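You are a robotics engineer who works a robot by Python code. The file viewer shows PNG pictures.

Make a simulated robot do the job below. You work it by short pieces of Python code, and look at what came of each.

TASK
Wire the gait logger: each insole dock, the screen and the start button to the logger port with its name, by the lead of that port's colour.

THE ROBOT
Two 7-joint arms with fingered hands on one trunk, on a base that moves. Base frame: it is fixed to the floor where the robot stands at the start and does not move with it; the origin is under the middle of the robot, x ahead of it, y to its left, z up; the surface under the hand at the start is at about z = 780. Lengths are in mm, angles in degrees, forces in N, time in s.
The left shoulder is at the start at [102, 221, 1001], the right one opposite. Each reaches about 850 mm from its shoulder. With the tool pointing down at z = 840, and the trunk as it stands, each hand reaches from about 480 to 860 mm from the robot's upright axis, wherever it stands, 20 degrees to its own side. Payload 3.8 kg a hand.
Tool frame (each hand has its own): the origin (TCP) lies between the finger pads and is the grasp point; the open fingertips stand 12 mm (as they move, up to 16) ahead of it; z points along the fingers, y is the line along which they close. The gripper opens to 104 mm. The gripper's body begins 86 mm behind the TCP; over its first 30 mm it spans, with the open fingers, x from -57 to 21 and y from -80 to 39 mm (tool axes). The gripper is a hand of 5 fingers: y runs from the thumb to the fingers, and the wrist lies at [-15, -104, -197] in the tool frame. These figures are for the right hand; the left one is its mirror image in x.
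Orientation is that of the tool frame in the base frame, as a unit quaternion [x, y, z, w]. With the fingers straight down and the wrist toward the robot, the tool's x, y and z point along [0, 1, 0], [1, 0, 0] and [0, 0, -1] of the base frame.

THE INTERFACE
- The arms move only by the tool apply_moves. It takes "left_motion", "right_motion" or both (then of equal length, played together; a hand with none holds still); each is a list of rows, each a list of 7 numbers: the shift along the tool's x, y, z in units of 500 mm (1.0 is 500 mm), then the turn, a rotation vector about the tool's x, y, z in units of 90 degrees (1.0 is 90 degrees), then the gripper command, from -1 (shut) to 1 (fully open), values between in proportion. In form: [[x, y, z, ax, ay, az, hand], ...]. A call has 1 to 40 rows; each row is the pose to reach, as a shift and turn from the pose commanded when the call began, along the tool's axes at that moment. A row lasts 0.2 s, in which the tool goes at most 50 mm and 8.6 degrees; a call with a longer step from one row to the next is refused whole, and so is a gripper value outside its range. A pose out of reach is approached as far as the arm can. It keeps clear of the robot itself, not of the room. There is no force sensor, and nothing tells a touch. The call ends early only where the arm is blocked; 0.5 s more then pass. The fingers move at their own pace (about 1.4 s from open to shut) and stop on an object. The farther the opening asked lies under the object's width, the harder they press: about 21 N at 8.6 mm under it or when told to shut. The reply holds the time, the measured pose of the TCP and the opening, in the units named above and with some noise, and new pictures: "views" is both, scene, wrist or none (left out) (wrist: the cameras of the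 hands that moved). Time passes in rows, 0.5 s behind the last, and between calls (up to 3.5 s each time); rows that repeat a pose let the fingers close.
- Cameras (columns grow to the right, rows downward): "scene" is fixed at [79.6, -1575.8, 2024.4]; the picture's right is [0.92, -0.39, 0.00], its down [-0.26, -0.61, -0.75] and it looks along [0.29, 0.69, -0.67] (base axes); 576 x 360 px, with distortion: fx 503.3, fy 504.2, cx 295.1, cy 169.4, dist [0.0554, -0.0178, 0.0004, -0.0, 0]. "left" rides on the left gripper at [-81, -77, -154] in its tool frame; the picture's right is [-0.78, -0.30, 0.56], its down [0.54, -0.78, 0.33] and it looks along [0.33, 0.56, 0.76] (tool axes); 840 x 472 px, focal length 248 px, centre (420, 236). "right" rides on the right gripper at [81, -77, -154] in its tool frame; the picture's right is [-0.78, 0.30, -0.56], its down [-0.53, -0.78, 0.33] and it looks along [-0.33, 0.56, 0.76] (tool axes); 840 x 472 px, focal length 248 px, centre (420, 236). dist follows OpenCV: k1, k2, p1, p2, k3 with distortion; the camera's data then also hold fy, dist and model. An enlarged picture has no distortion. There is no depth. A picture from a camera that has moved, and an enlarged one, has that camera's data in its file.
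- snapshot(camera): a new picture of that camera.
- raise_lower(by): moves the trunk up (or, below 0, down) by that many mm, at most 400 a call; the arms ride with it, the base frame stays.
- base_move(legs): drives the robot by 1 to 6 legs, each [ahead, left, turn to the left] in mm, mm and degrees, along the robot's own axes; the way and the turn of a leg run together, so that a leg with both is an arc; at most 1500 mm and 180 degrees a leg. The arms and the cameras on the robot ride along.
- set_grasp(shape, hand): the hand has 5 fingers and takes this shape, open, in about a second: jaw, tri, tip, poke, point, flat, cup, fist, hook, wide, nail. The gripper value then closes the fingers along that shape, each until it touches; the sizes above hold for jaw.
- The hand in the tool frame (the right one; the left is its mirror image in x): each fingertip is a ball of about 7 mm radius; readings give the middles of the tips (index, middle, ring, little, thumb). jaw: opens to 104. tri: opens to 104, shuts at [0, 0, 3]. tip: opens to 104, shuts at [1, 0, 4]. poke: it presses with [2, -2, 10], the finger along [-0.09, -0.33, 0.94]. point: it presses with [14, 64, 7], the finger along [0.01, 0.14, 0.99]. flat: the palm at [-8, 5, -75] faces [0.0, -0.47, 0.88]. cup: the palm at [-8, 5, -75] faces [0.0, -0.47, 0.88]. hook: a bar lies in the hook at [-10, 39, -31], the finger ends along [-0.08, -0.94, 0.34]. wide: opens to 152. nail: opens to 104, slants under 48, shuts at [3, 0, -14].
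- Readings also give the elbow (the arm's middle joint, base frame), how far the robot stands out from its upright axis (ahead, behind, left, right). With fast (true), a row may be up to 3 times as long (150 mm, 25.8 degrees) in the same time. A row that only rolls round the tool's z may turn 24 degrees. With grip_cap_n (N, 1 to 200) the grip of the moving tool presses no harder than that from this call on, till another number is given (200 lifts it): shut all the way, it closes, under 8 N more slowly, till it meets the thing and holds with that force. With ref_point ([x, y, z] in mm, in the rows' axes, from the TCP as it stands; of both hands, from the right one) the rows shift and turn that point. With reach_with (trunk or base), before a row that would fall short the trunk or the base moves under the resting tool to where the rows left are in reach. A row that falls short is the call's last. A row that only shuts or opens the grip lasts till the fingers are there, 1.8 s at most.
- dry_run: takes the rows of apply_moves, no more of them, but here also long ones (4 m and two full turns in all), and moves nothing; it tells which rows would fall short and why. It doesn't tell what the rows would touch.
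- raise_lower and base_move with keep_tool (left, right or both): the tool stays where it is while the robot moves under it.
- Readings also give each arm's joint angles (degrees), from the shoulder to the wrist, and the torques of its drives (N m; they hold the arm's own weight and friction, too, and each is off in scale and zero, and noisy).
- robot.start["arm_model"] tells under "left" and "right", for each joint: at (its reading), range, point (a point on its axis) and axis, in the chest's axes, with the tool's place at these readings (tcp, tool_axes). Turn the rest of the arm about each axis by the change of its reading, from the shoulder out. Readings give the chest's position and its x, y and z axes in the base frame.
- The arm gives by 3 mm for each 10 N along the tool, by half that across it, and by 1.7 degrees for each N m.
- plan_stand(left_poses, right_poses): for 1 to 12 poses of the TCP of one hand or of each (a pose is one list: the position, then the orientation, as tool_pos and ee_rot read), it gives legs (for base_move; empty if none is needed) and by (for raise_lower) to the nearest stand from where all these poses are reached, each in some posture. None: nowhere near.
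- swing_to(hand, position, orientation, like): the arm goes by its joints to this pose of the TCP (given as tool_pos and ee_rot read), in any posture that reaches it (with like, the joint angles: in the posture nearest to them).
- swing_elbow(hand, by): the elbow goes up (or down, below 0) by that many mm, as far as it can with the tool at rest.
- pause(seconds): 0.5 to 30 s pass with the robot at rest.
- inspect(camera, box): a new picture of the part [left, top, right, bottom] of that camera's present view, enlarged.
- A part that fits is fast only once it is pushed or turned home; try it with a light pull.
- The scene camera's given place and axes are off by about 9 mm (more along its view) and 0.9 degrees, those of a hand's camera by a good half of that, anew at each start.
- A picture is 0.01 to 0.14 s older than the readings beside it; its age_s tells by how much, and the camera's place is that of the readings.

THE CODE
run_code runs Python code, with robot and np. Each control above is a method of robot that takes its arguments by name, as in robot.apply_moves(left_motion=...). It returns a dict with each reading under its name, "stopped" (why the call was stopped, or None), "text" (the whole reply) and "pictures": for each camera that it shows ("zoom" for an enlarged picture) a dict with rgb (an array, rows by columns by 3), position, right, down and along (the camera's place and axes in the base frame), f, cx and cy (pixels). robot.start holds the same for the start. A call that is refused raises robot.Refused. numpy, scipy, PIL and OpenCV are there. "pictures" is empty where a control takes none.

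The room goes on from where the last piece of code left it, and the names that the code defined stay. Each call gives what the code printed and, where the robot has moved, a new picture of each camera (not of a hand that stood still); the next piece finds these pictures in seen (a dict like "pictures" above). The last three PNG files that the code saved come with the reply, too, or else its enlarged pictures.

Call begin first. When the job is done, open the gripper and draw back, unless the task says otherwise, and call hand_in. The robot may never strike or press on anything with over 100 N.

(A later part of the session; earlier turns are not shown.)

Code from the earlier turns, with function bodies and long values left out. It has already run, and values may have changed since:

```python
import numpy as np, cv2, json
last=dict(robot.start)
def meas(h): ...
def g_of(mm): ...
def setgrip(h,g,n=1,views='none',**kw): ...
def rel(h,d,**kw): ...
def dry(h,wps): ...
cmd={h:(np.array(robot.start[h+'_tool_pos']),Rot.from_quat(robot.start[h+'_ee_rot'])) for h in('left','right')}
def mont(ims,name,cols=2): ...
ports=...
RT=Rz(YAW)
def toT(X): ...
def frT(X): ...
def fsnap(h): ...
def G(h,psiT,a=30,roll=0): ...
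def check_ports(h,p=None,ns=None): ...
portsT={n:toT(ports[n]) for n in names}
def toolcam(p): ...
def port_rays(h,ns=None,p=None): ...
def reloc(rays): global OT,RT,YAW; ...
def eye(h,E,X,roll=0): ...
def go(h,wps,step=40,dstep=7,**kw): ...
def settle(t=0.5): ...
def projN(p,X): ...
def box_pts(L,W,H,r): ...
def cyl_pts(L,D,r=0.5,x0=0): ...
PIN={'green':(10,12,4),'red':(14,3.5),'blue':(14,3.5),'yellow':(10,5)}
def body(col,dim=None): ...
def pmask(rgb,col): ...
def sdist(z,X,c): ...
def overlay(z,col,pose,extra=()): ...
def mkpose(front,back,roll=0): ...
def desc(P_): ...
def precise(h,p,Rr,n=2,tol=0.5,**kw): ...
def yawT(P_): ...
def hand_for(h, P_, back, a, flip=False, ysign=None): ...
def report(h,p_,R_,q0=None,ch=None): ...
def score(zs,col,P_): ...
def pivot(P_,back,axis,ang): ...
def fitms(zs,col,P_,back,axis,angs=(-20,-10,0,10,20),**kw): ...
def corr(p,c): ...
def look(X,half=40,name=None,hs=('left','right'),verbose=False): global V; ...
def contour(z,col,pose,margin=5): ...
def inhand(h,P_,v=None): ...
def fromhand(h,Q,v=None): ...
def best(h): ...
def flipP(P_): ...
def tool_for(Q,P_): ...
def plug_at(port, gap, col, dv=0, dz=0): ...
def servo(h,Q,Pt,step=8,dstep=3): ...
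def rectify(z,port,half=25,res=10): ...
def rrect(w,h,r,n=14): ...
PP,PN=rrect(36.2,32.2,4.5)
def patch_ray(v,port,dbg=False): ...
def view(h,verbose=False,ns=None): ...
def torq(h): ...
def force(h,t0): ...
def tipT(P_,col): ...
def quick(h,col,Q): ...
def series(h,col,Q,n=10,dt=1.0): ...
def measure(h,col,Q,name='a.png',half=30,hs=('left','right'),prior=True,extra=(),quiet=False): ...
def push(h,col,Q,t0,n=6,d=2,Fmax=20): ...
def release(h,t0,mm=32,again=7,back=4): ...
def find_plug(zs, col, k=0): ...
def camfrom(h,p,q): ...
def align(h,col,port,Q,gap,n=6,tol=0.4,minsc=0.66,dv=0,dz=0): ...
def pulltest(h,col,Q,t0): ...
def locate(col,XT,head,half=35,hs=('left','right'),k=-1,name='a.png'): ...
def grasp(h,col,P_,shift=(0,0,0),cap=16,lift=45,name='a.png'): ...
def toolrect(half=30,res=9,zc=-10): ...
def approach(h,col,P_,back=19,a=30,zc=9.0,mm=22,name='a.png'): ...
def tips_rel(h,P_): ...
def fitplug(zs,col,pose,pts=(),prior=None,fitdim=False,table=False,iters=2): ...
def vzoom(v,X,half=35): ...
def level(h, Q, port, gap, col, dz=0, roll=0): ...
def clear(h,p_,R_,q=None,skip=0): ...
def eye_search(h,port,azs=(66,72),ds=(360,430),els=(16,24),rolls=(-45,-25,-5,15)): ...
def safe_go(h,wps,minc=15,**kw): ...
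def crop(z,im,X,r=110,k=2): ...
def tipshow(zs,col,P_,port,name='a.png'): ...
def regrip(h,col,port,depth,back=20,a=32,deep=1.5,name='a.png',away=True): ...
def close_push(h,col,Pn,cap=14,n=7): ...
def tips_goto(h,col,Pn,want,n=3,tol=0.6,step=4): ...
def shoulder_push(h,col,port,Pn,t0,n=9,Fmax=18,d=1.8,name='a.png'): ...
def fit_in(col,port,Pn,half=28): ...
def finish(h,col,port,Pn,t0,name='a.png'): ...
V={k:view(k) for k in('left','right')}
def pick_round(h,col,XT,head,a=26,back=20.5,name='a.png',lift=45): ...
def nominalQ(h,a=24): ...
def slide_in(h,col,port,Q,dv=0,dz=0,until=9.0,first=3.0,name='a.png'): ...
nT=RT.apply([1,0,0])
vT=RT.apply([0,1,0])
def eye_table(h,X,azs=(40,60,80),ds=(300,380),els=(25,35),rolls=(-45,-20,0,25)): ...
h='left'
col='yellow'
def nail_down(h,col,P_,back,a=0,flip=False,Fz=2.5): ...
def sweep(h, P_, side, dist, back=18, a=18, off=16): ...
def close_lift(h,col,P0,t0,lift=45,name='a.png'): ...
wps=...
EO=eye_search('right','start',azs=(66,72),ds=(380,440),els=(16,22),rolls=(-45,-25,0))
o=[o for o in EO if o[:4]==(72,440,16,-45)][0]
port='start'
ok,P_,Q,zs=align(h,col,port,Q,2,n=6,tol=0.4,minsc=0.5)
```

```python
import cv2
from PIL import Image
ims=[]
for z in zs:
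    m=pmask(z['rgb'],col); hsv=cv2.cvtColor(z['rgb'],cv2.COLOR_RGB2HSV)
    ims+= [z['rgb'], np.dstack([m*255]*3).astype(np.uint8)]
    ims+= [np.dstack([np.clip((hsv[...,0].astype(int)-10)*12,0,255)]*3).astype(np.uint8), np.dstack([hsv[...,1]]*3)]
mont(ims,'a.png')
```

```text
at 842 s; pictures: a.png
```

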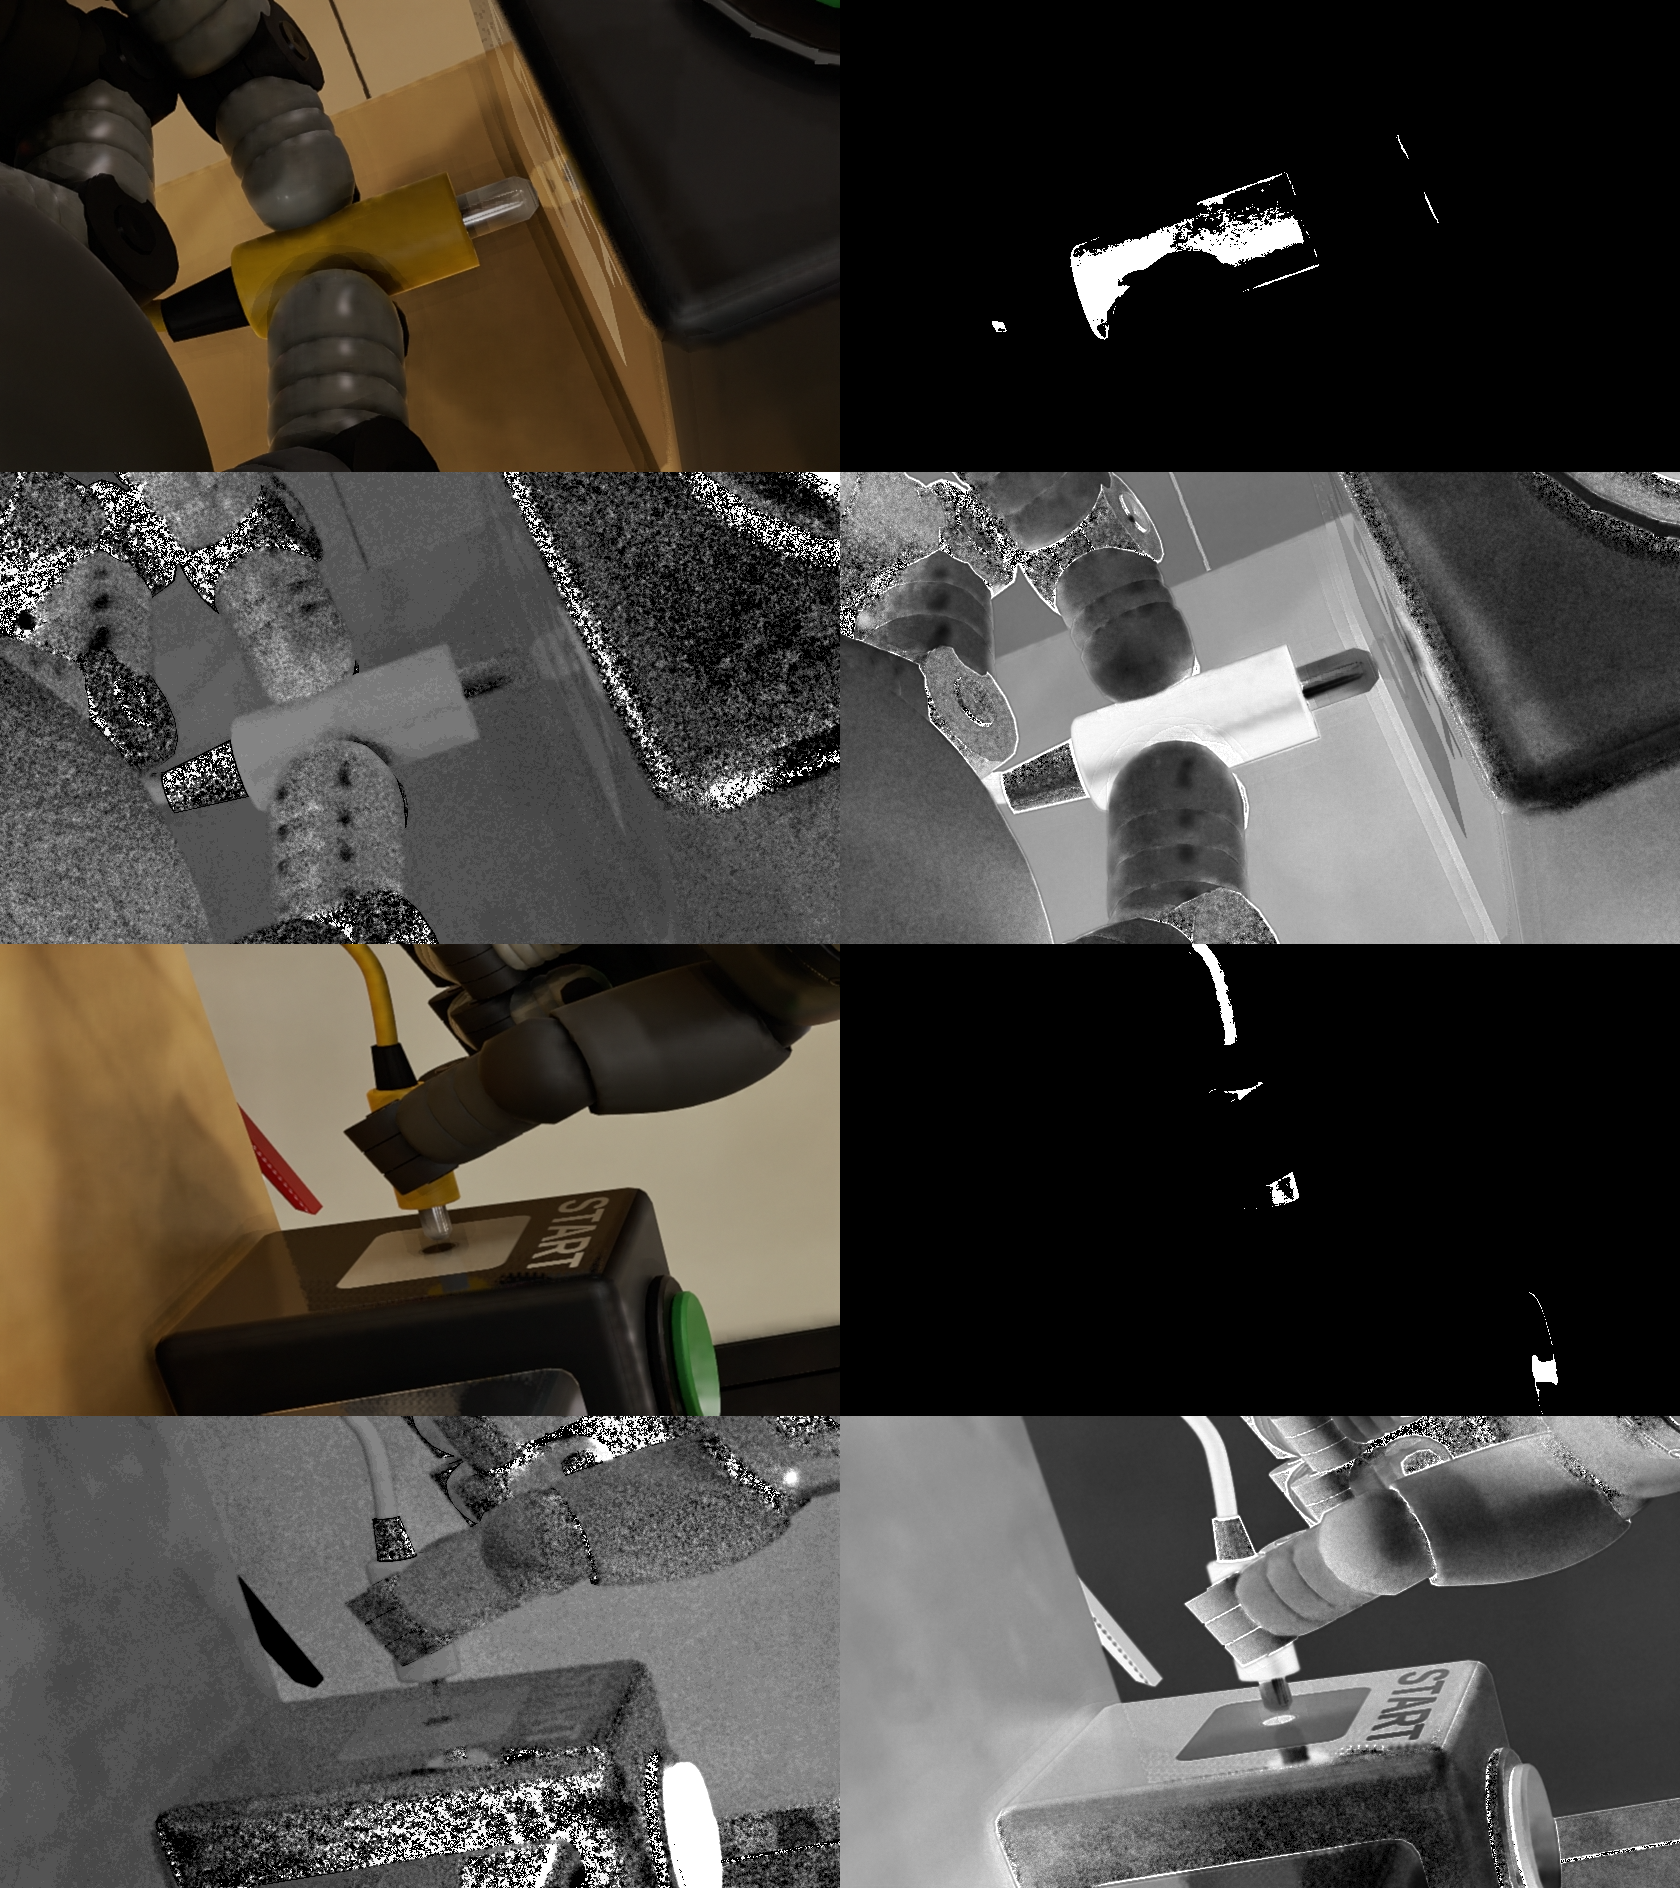

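```python
_pm0=pmask
def pmask(rgb,col):
    if col!='yellow': return _pm0(rgb,col)
    a=cv2.GaussianBlur(rgb,(0,0),0.8).astype(float); R_,G_,B_=a[...,0],a[...,1],a[...,2]
    return (G_-B_>0.465*R_)&(R_>48)&(G_>0.56*R_)&(G_<0.95*R_)
for i in range(3): P_,Q,zs=measure(h,col,Q,half=25,name=None)
mont([overlay(z,col,P_) for z in zs]+[np.dstack([pmask(z['rgb'],col)*255]*3).astype(np.uint8) for z in zs],'b.png')
tipshow(zs,col,P_,port)
```

```text
tip [-2.23  1.66 -0.02]  yaw -2.6 pitch -1.7 roll -0.2 sc 0.83 [1, 3] hand [-0.5  0.3 -0.8] 4.8
tip [-2.23  1.38  0.06]  yaw -2.5 pitch -1.6 roll -0.2 sc 0.82 [1, 3] hand [-0.1 -0.1 -0.2] 4.8
tip [-2.21  1.66 -0.02]  yaw -2.6 pitch -1.7 roll -0.2 sc 0.82 [1, 3] hand [0.  0.1 0.2] 4.8
at 842 s; pictures: b.png, a.png
```

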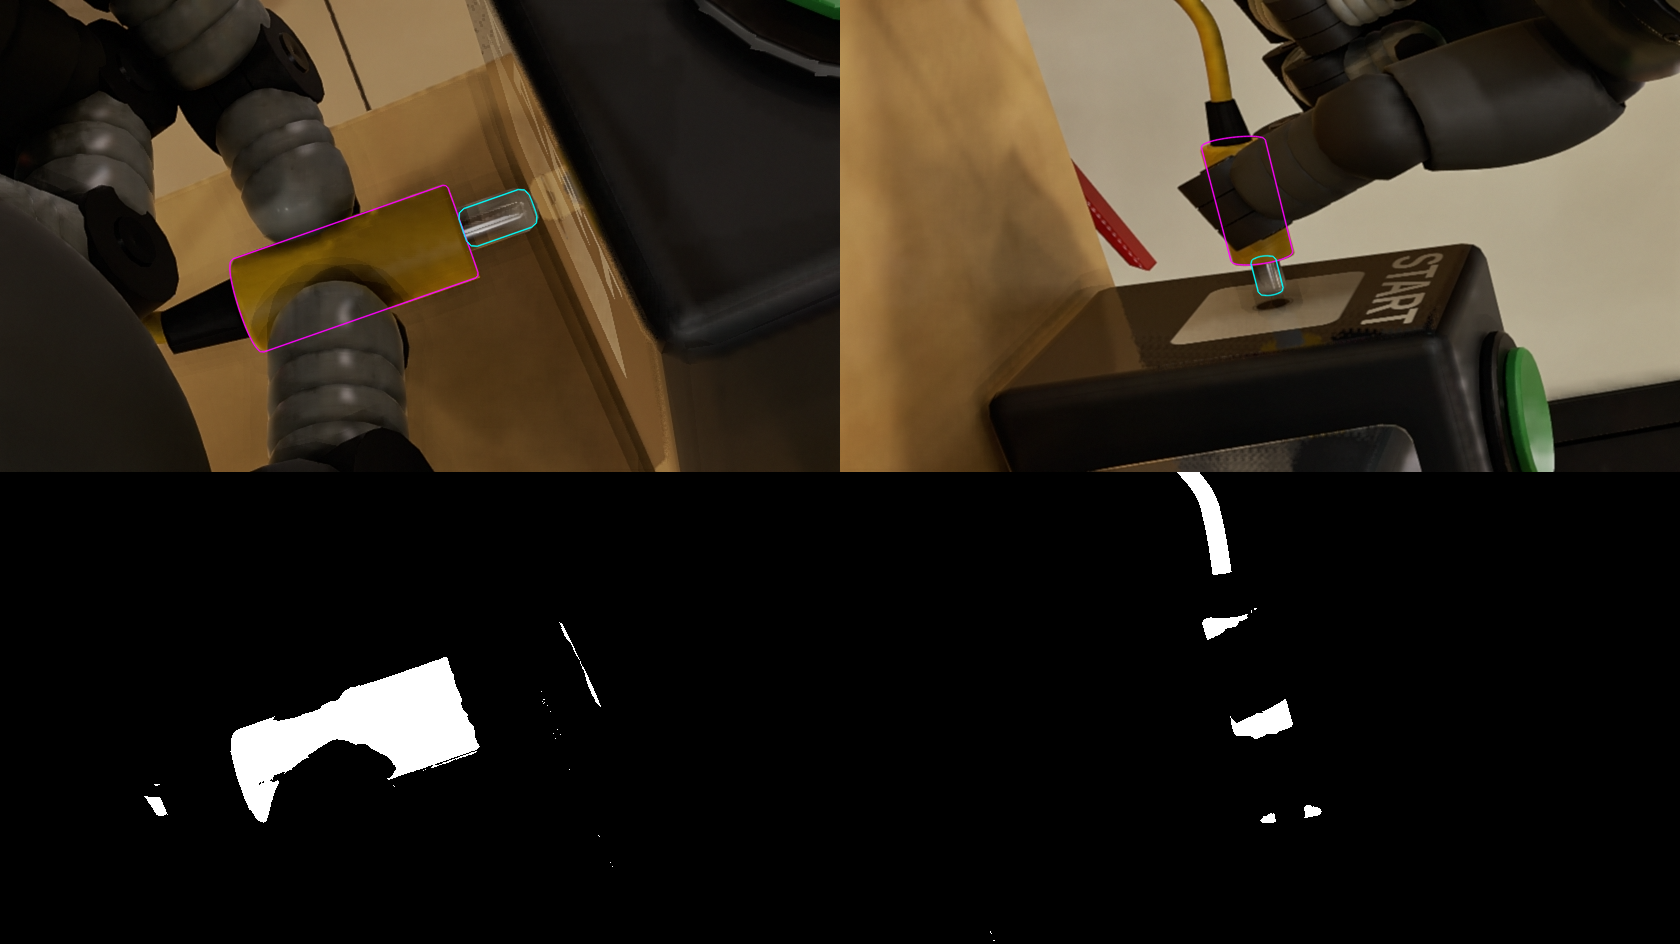

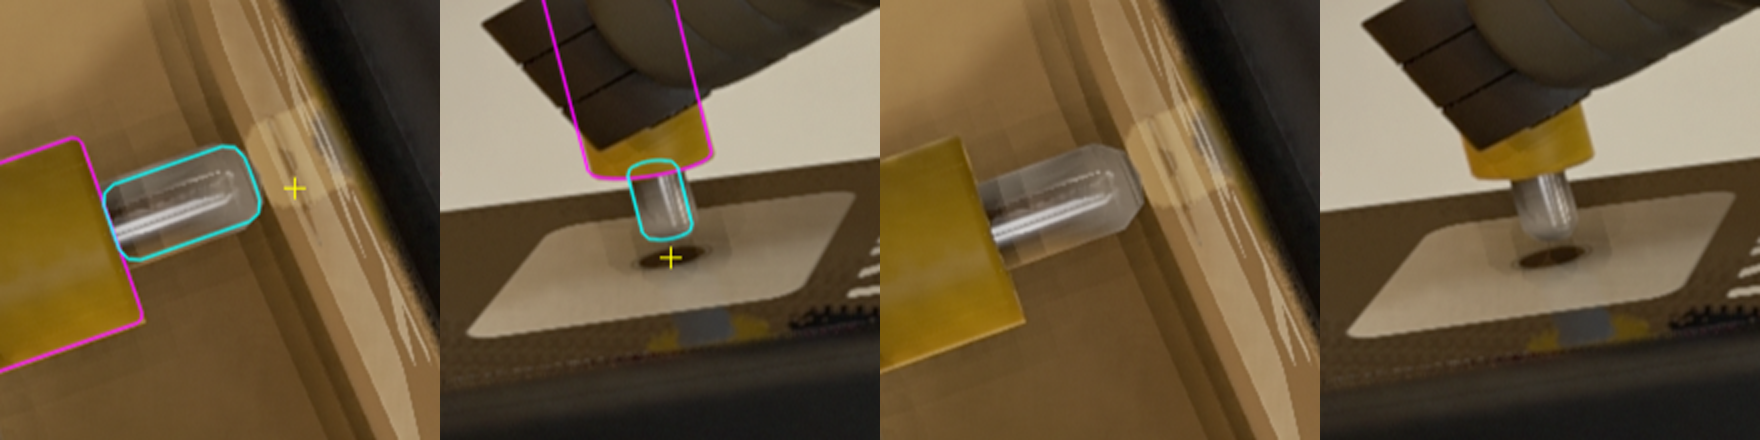

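```python
def patchshow(port,hs=('left','right'),half=26,name='a.png',P_=None,col=None):
    ims=[]
    for k in hs:
        z=vzoom(V[k],ports[port],half); im=(255*(z['rgb']/255.)**0.7).astype(np.uint8); im2=im.copy()
        X=frT(portsT[port]+np.c_[np.full(len(PP),0.35),PP])
        for u in projN(z,X): cv2.circle(im2,(int(round(u[0]-.5)),int(round(u[1]-.5))),1,(255,0,255),-1)
        t=np.linspace(0,2*np.pi,40); Xh=frT(portsT[port]+np.c_[np.full(40,0.3),2.9*np.cos(t),2.9*np.sin(t)])
        for u in projN(z,Xh): cv2.circle(im2,(int(round(u[0]-.5)),int(round(u[1]-.5))),0,(0,255,255),-1)
        ims+=[im,im2]
    mont(ims,name)
V={k:view(k,True) for k in('left','right')}
patchshow(port)
```

```text
start [ 0.38 -0.95] 1.0
left ['start'] [-0.62 -0.43 -0.25 -0.04  0.05  0.02] [0.]
right ['ldock', 'red'] [-0.72 -0.98 -1.99 -0.19  0.16  0.07] [0.08 0.09]
start [-0.12  0.24] 0.9642857142857143
right ['ldock', 'red', 'start'] [-0.65 -1.25 -2.07 -0.16  0.15  0.12] [0.06 0.06 0.01]
at 842 s; pictures: a.png
```

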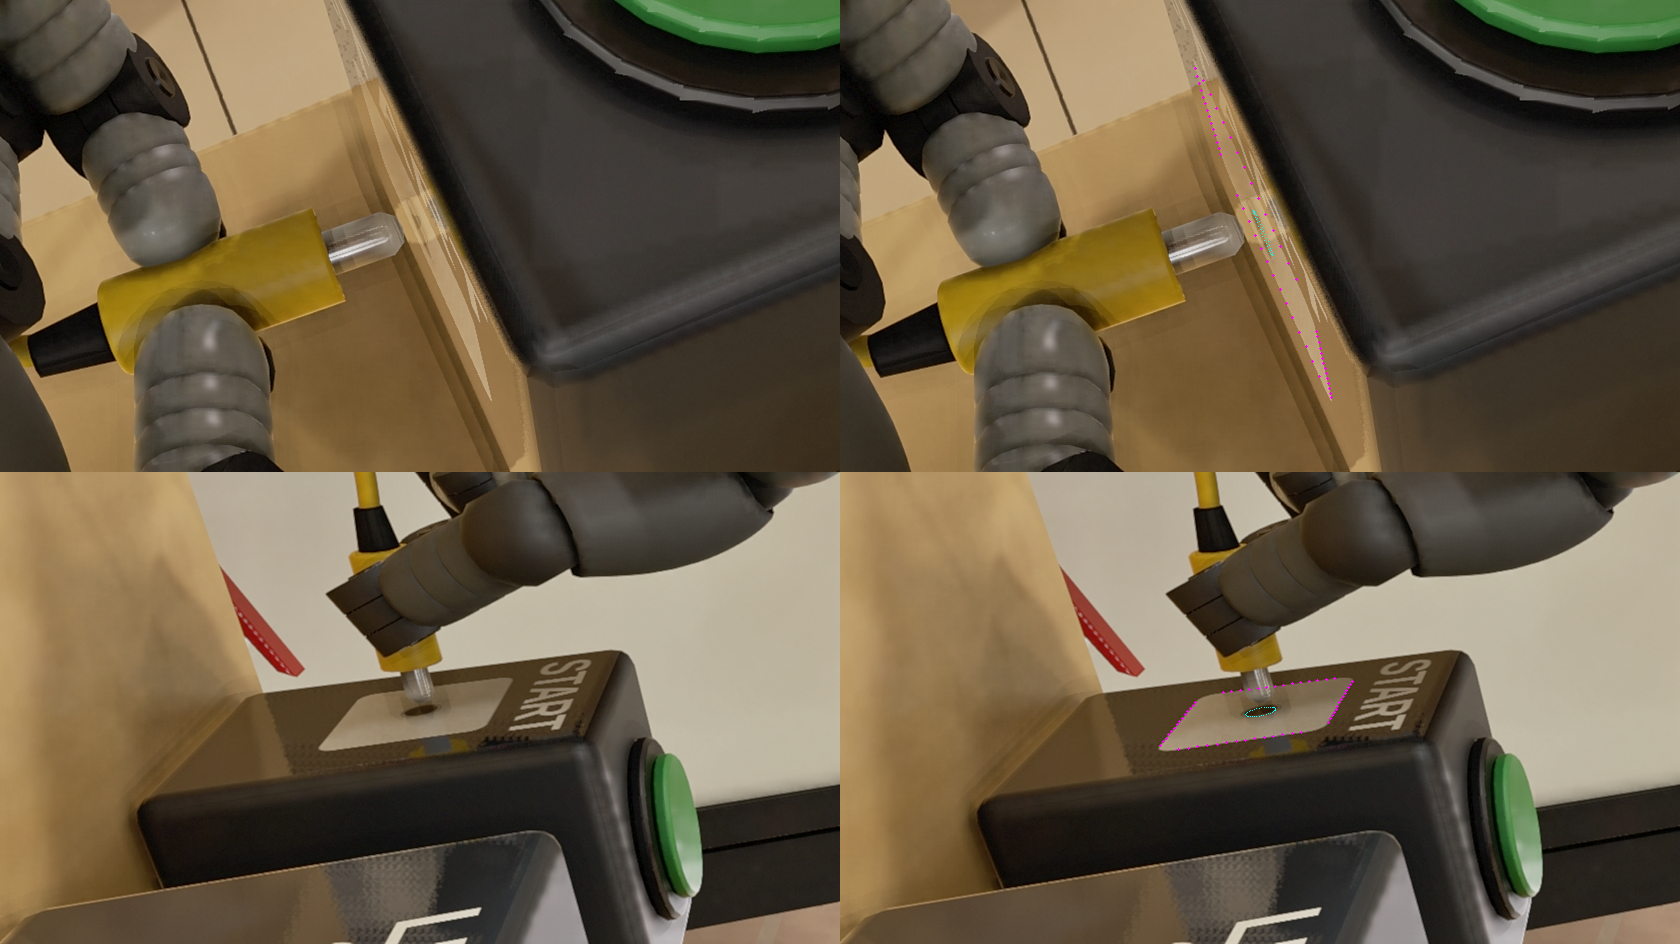

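```python
PIN['yellow']=(9.0,5.4)
ok,P_,Q,zs=align(h,col,port,Q,2,n=6,tol=0.35,minsc=0.62)
tipshow(zs,col,P_,port)
```

```text
tip [-2.23  1.37  0.04]  yaw -2.6 pitch -1.6 roll -0.2 sc 0.82 [1, 3] hand [-0.  -0.1 -0.1] 4.8
tip [-1.84 -0.48  0.47]  yaw -0.3 pitch 0.1 roll -0.0 sc 0.84 [1, 3] hand [-0.  -0.   0.2] 4.8
tip [-2.48 -0.34  0.02]  yaw -0.9 pitch 1.3 roll -0.0 sc 0.86 [1, 3] hand [0.4 0.3 0.5] 4.8
aligned True
at 844 s; pictures: scene, a.png
```

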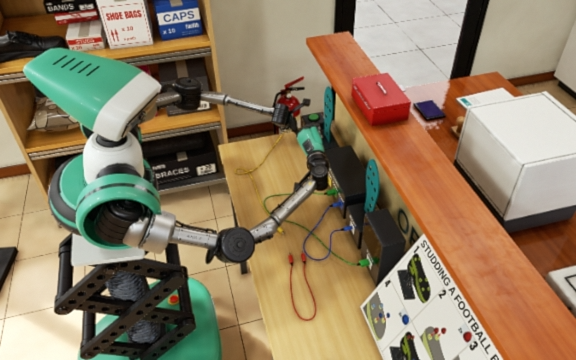

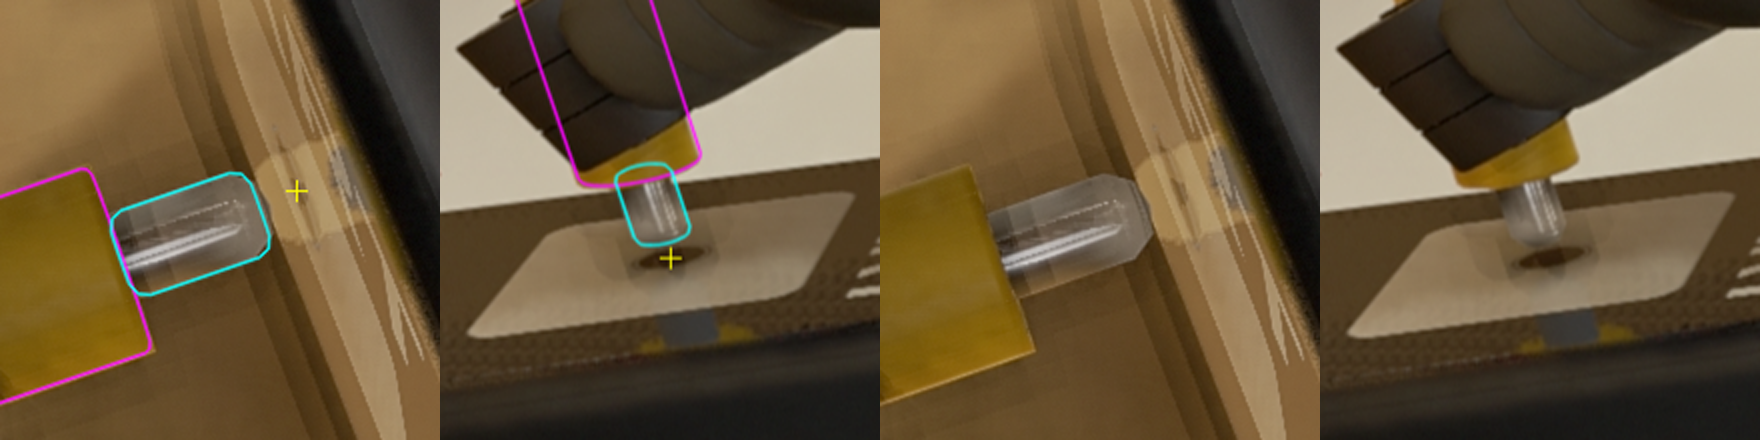

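```python
P_,dep,t0=slide_in(h,col,port,Q,dv=0.3,dz=0.3,until=7.0,first=1.5)
```

```text
tip [ 1.01  0.5  -0.46]  yaw -0.1 pitch 0.4 roll -0.0 sc 0.83 [1, 3] hand [-0.3 -0.8 -0.5] 4.6
   F [ 1.5  0.8 -0.7] tips [-19.49  -1.37   6.41]
tip [1.61 0.16 0.08]  yaw 0.8 pitch 0.4 roll -0.1 sc 0.85 [1, 3] hand [1.3 0.4 0.2] 5.2
   F [1.8 0.1 0.1] tips [-18.4   -1.4    7.05]
tip [ 2.67  0.74 -0.49]  yaw -0.4 pitch 1.1 roll -0.1 sc 0.84 [1, 3] hand [0.2 0.1 0.2] 4.6
   F [ 4.2  0.2 -0.4] tips [-17.8   -1.68   7.46]
at 849 s; pictures: scene, left, a.png
```

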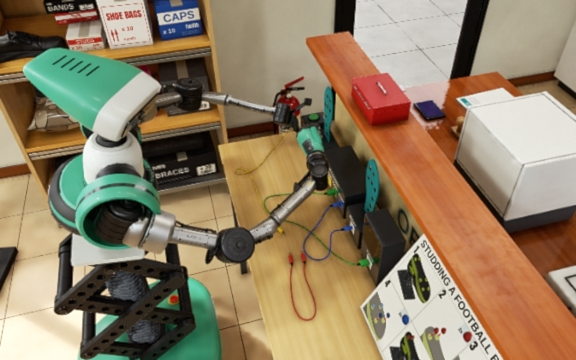

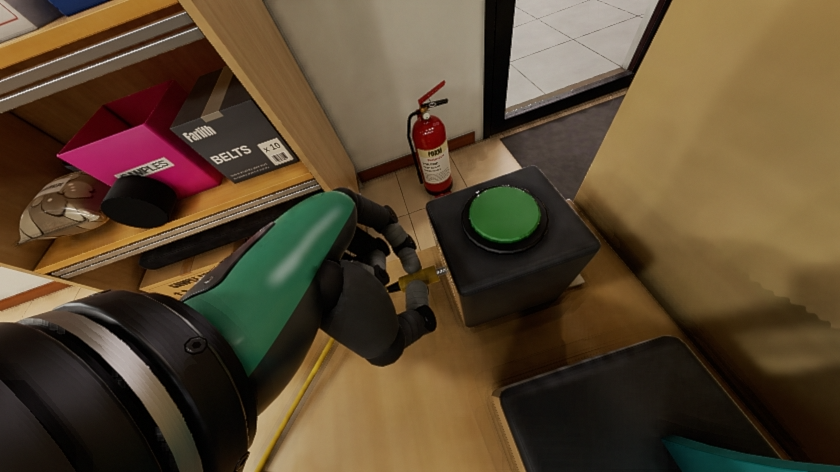

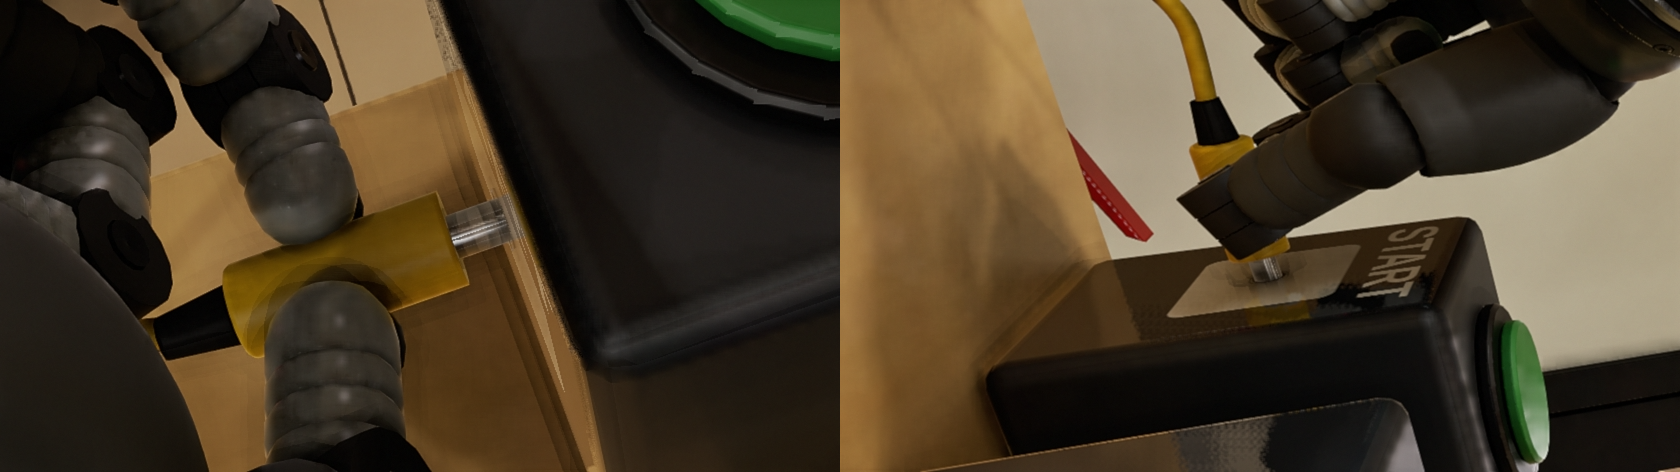

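```python
Q=inhand(h,P_)
for i in range(3):
    rel(h,nT*1.5,step=1.0); settle()
    P_,Q,zs=measure(h,col,Q,name=None,half=25); F=force(h,t0); dep=tipT(P_,col)[0]-portsT[port][0]; tr=tips_rel(h,P_).mean(0); print('   F',F,'tips',tr)
    if tr[0]>-14.5 or tr[2]>8.6 or F[0]>9: break
mont([overlay(z,col,P_) for z in zs],'a.png')
```

```text
tip [3.62 1.17 0.12]  yaw -1.5 pitch 3.1 roll 0.1 sc 0.77 [1, 3] hand [ 0.7  0.1 -0. ] 4.6
   F [5.6 0.1 0.2] tips [-16.8   -2.07   8.32]
tip [ 3.97  1.51 -2.14]  yaw 0.8 pitch -0.5 roll 0.0 sc 0.73 [1, 3] hand [ 2.2  0.7 -0.2] 4.6
   F [ 5.  -0.2  0.5] tips [-15.29  -2.06   8.01]
tip [ 3.57 -0.12 -2.07]  yaw 1.4 pitch -0.5 roll -0.0 sc 0.68 [1, 3] hand [-0.2 -0.4 -1. ] 4.6
   F [5.6 1.6 0.1] tips [-14.34  -0.61   7.77]
at 854 s; pictures: scene, left, a.png
```

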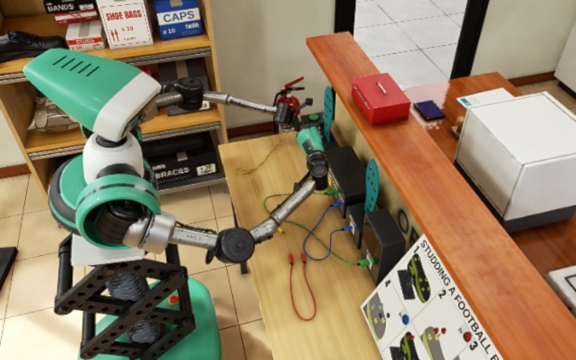

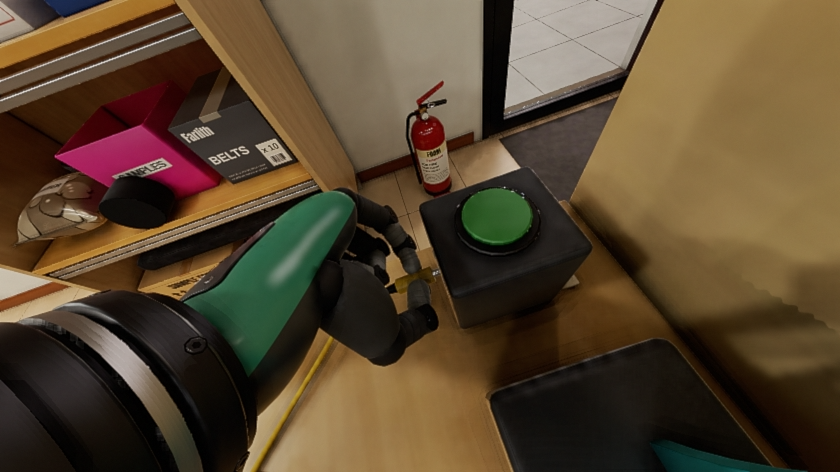

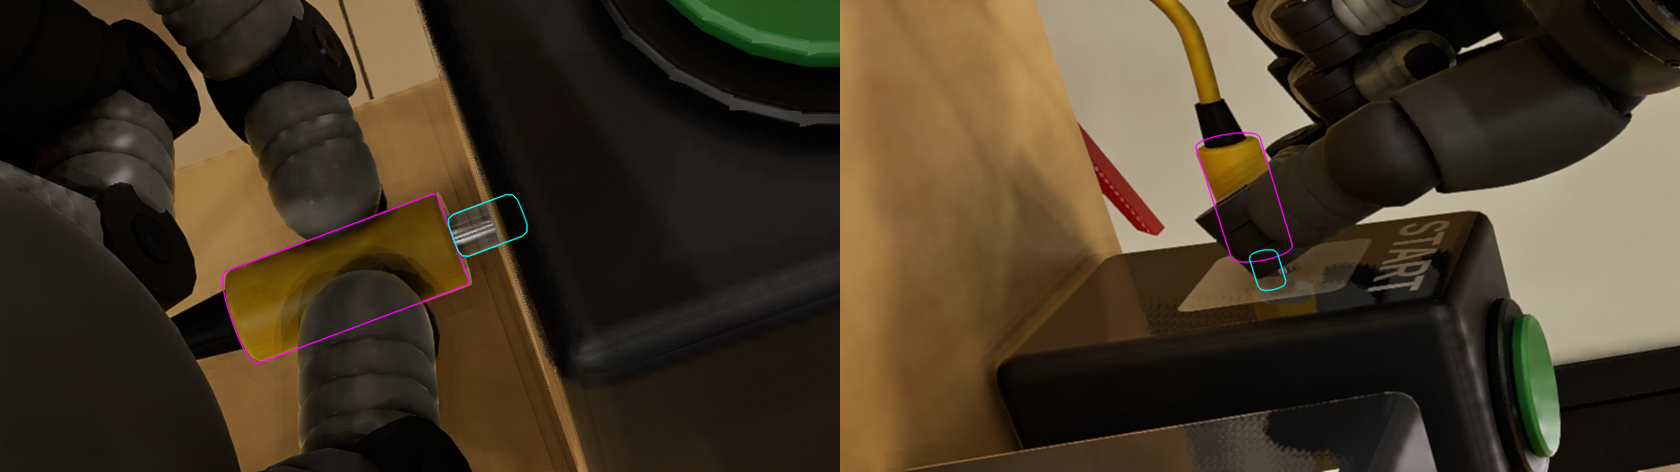

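```python
ims=[]
def fit_sock(col,port,Pn,half=25,sa=6.0):
    zs=look(Pn[0]-nT*10,half)
    def pr(X):
        a=RT.inv().apply(X[1].apply([1,0,0])); p=toT(X[0])-portsT[port]; m=p-a*p[0]/a[0]
        return np.r_[m[1:]/0.25,a[1:]*57/sa]
    Pn=fitplug(zs,col,Pn,prior=pr); return Pn,zs,tipT(Pn,col)[0]-portsT[port][0]
P_,zs,dep=fit_sock(col,port,P_); print('dep %.1f'%dep,desc(P_),force(h,t0),tips_rel(h,P_).mean(0))
for i in range(4):
    rel(h,-nT*1.4,step=1.0); settle()
    P_,zs,d_=fit_sock(col,port,P_); F=force(h,t0); print('dep %.1f'%d_,desc(P_),F,tips_rel(h,P_).mean(0),toT(meas(h)[0]))
    if d_<dep-0.9 or F[0]<-1.3: break
mont([overlay(z,col,P_) for z in zs],'a.png')
```

```text
dep 3.8 front [ -4.95 251.74 823.84] yaw 0.4 pitch 2.8 roll -0.0 [5.6 1.6 0.1] [-14.17  -0.55   7.16]
dep 4.4 front [ -4.38 252.1  824.06] yaw 1.1 pitch 2.0 roll -0.0 [ 2.9 -0.3  0.8] [-14.41  -0.47   7.41] [-16.76 254.22 815.68]
dep 4.1 front [ -4.71 252.1  824.03] yaw 2.7 pitch 2.2 roll -0.1 [-1.7  0.4 -0.8] [-14.81  -1.02   8.16] [-17.32 254.65 816.28]
at 856 s; pictures: scene, a.png
```

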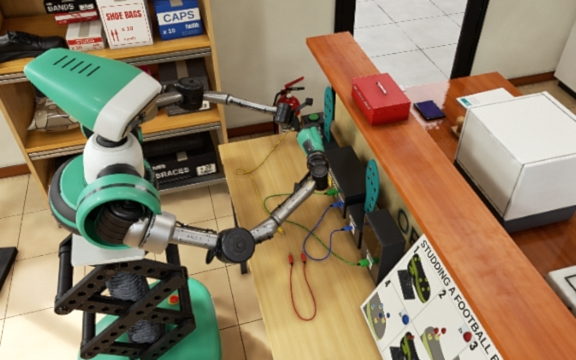

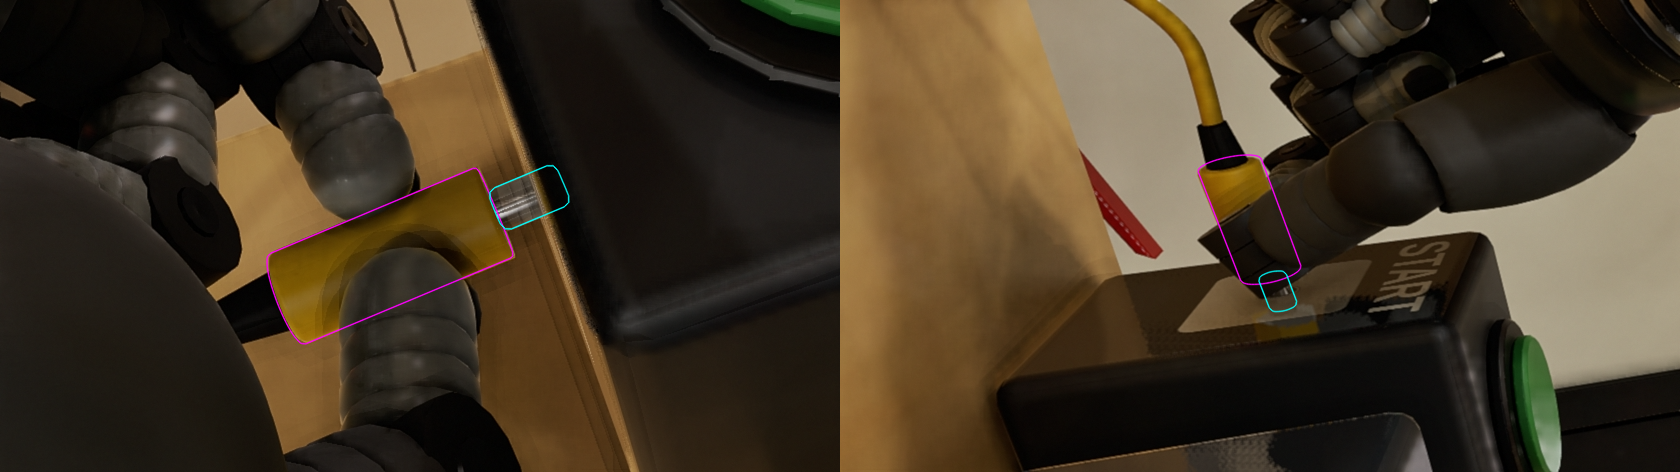

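```python
rel(h,nT*1.4,step=1.0); settle()
P_,zs,d_=fit_sock(col,port,P_); F=force(h,t0); print('dep %.1f'%d_,desc(P_),F,tips_rel(h,P_).mean(0))
setgrip(h,g_of(9),n=2); settle()
P_,zs,d_=fit_sock(col,port,P_); F=force(h,t0); print('dep %.1f'%d_,desc(P_),F,tips_rel(h,P_).ravel(),last[h+'_opening'])
mont([overlay(z,col,P_) for z in zs],'a.png')
```

```text
dep 3.9 front [ -4.87 252.55 824.11] yaw -0.7 pitch 3.1 roll 0.1 [1.5 1.2 0.3] [-14.01  -1.22   9.1 ]
dep 3.4 front [ -5.35 252.58 823.99] yaw -2.0 pitch 3.8 roll 0.1 [ 0.9  1.3 -1.7] [-14.44  12.66   7.43 -13.49 -12.54   8.84] 10.2
at 859 s; pictures: scene, left, a.png
```

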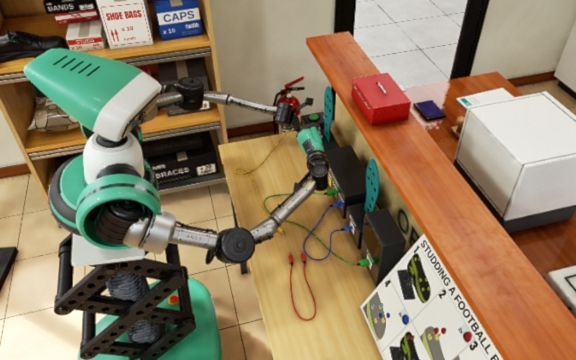

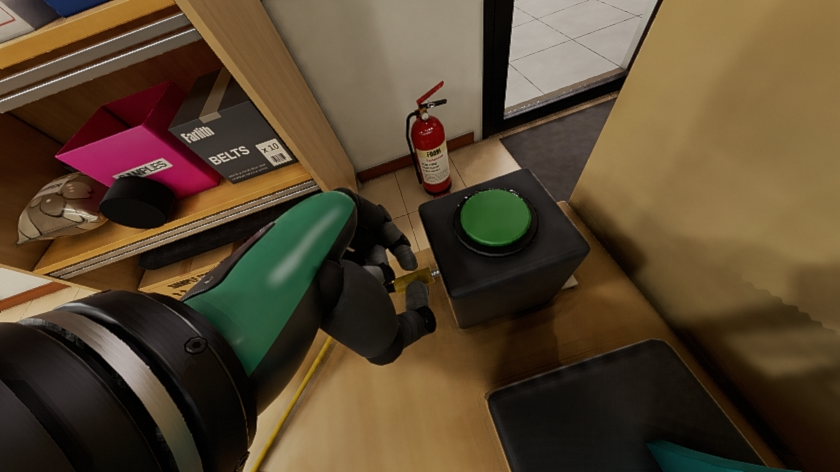

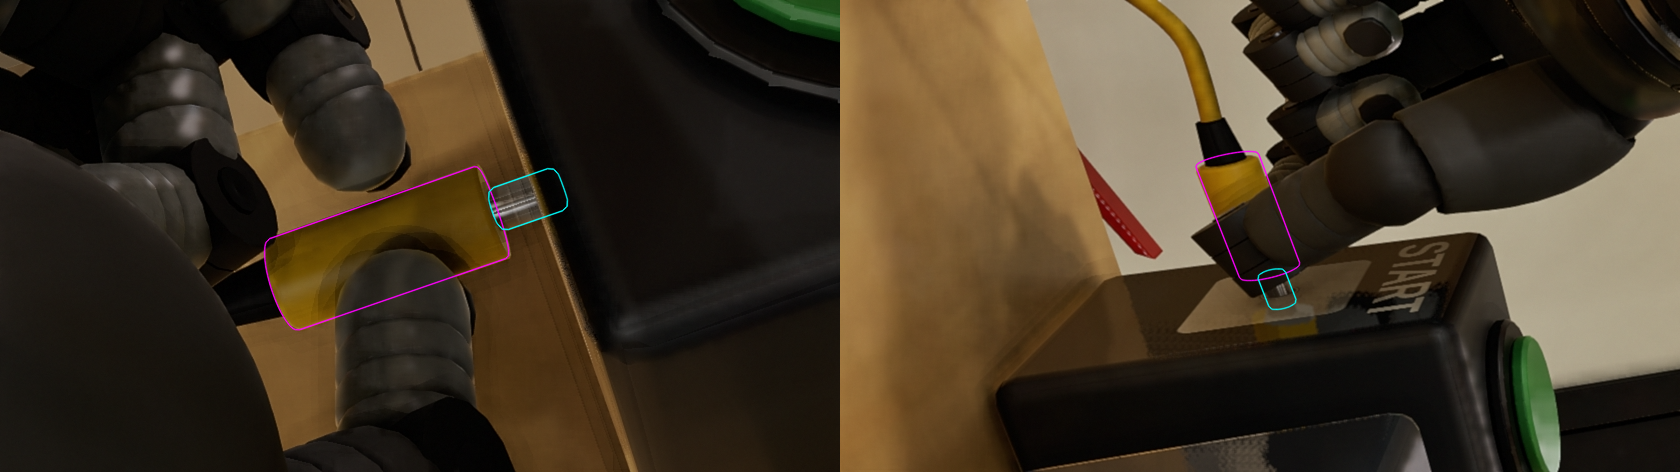

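```python
rel(h,-vT*1.5,step=1.0); settle()
P_,zs,d_=fit_sock(col,port,P_); F=force(h,t0); print('dep %.1f'%d_,desc(P_),F,tips_rel(h,P_).ravel(),last[h+'_opening'])
ims=[overlay(z,col,P_) for z in zs]
if d_>2.8:
    rel(h,-vT*1.5,step=1.0); setgrip(h,g_of(18),n=2); settle()
    P_,zs,d_=fit_sock(col,port,P_); F=force(h,t0); print('dep %.1f'%d_,desc(P_),F,tips_rel(h,P_).ravel(),last[h+'_opening'])
    ims+=[overlay(z,col,P_) for z in zs]
mont(ims,'a.png')
```

```text
dep 3.6 front [ -5.18 252.57 823.99] yaw -1.9 pitch 3.9 roll 0.1 [ 0.3  0.3 -0.6] [-14.24  11.13   7.05 -13.72 -12.89   8.38] 9.8
dep 3.5 front [ -5.26 251.74 823.84] yaw 1.3 pitch 2.4 roll -0.0 [ 0.2  0.5 -0.7] [-15.33  15.51   6.02 -14.69 -19.09   8.29] 18.5
at 863 s; pictures: scene, left, a.png
```

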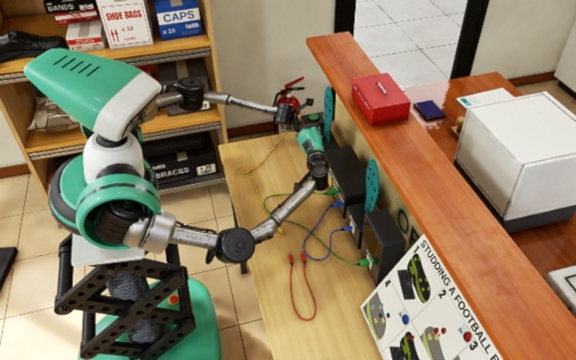

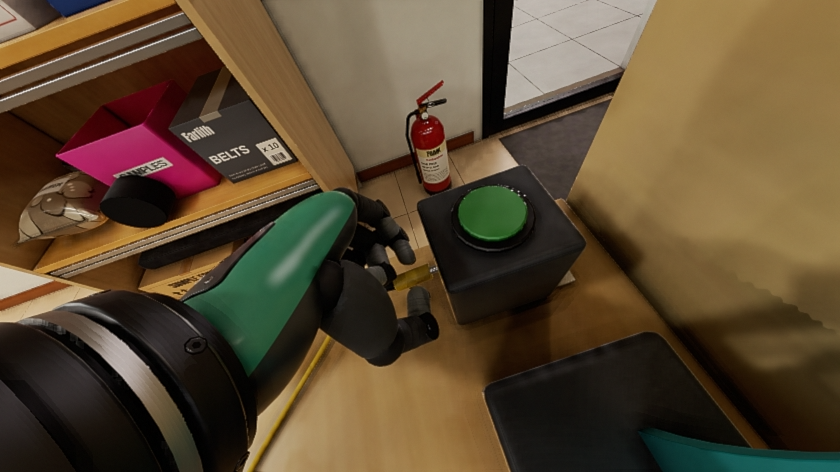

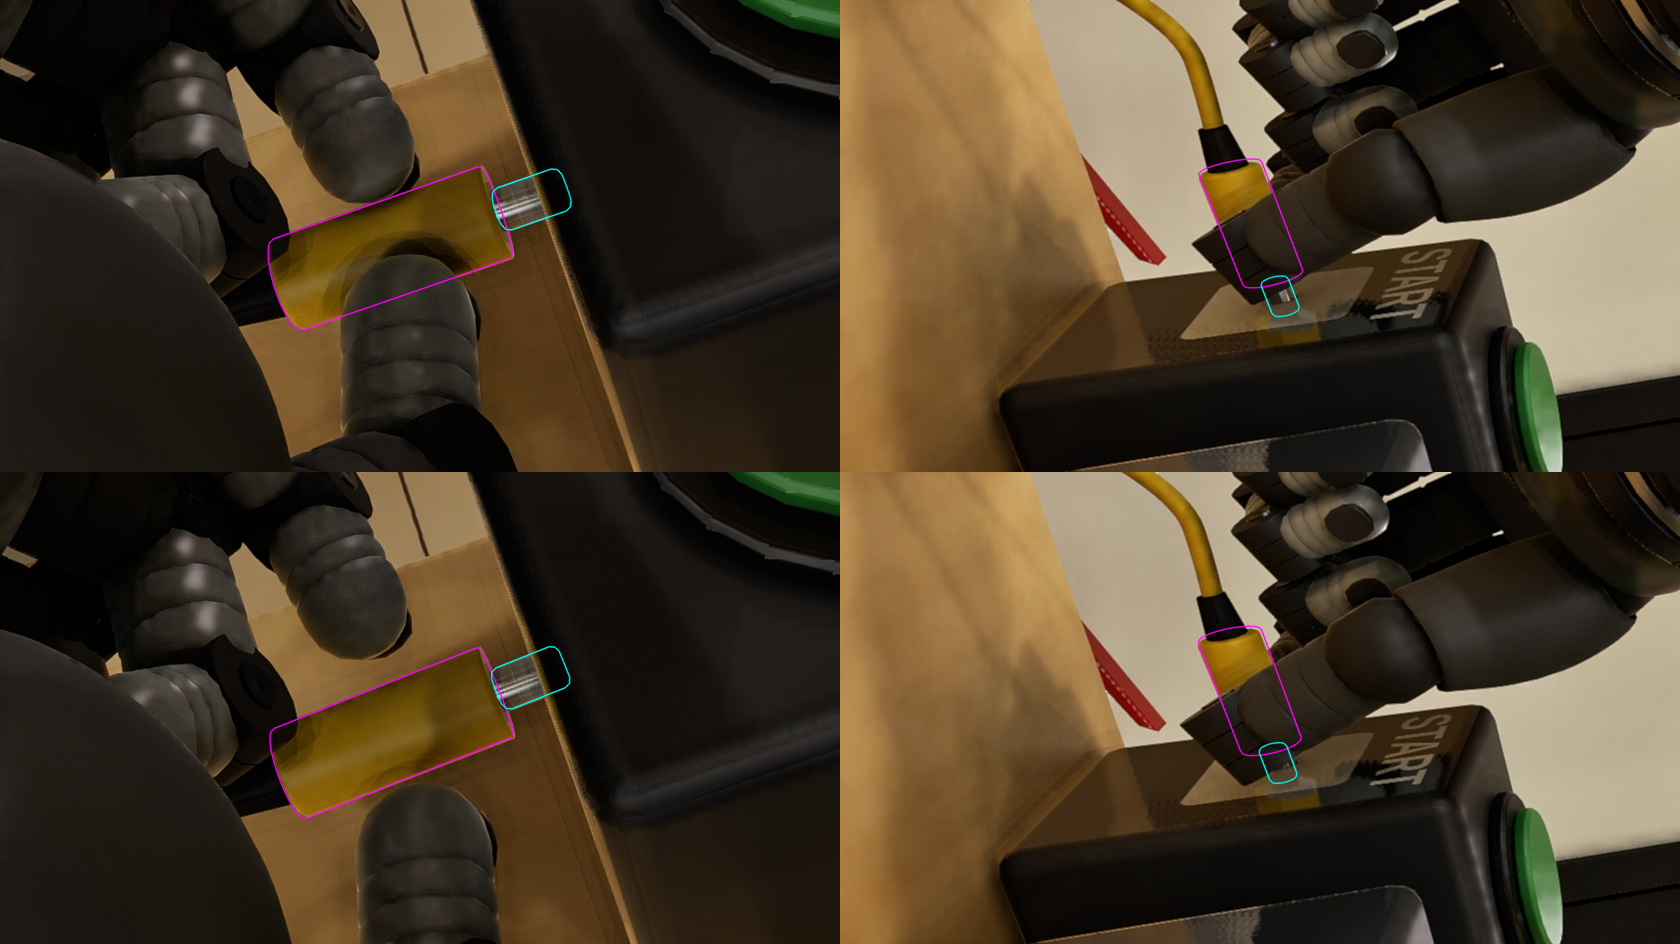

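```python
Pn=regrip(h,col,port,d_,back=35,deep=0.5)
Pn,zs,d_=fit_sock(col,port,Pn); print('dep %.1f'%d_,desc(Pn))
tips_goto(h,col,Pn,[-35,0.0,0.8],tol=0.5)
setgrip(h,g_of(13),n=2); settle()
Pn,zs,d_=fit_sock(col,port,Pn); print('dep %.1f'%d_,desc(Pn),tips_rel(h,Pn).ravel(),last[h+'_opening'])
zs=look(Pn[0]-nT*22,26)
mont([overlay(z,col,Pn) for z in zs],'b.png')
```

```text
precise left 1 [-0.6  -0.28  0.06] [ 0.38  0.15 -0.34]
[ 4.11 -0.48  0.53] front [ -4.62 252.05 824.04] yaw -0.7 pitch 5.7 roll 0.0 0.7260692585543236
precise left 2 [ 0.66 -0.31  0.71] [ 0.09  0.05 -0.12]
[[-35.91  19.41   4.85]
 [-35.32 -19.99   6.1 ]]
dep 4.1 front [ -4.63 252.24 823.82] yaw -0.9 pitch 5.0 roll 0.0
tips [-36.11  19.52   1.38 -35.58 -19.88   2.65]
dep 4.1 front [ -4.58 252.22 823.89] yaw -1.0 pitch 5.4 roll 0.1 [-36.18  12.64   2.44 -36.2  -15.27   2.6 ] 13.4
at 880 s; pictures: scene, left, a.png, b.png
```

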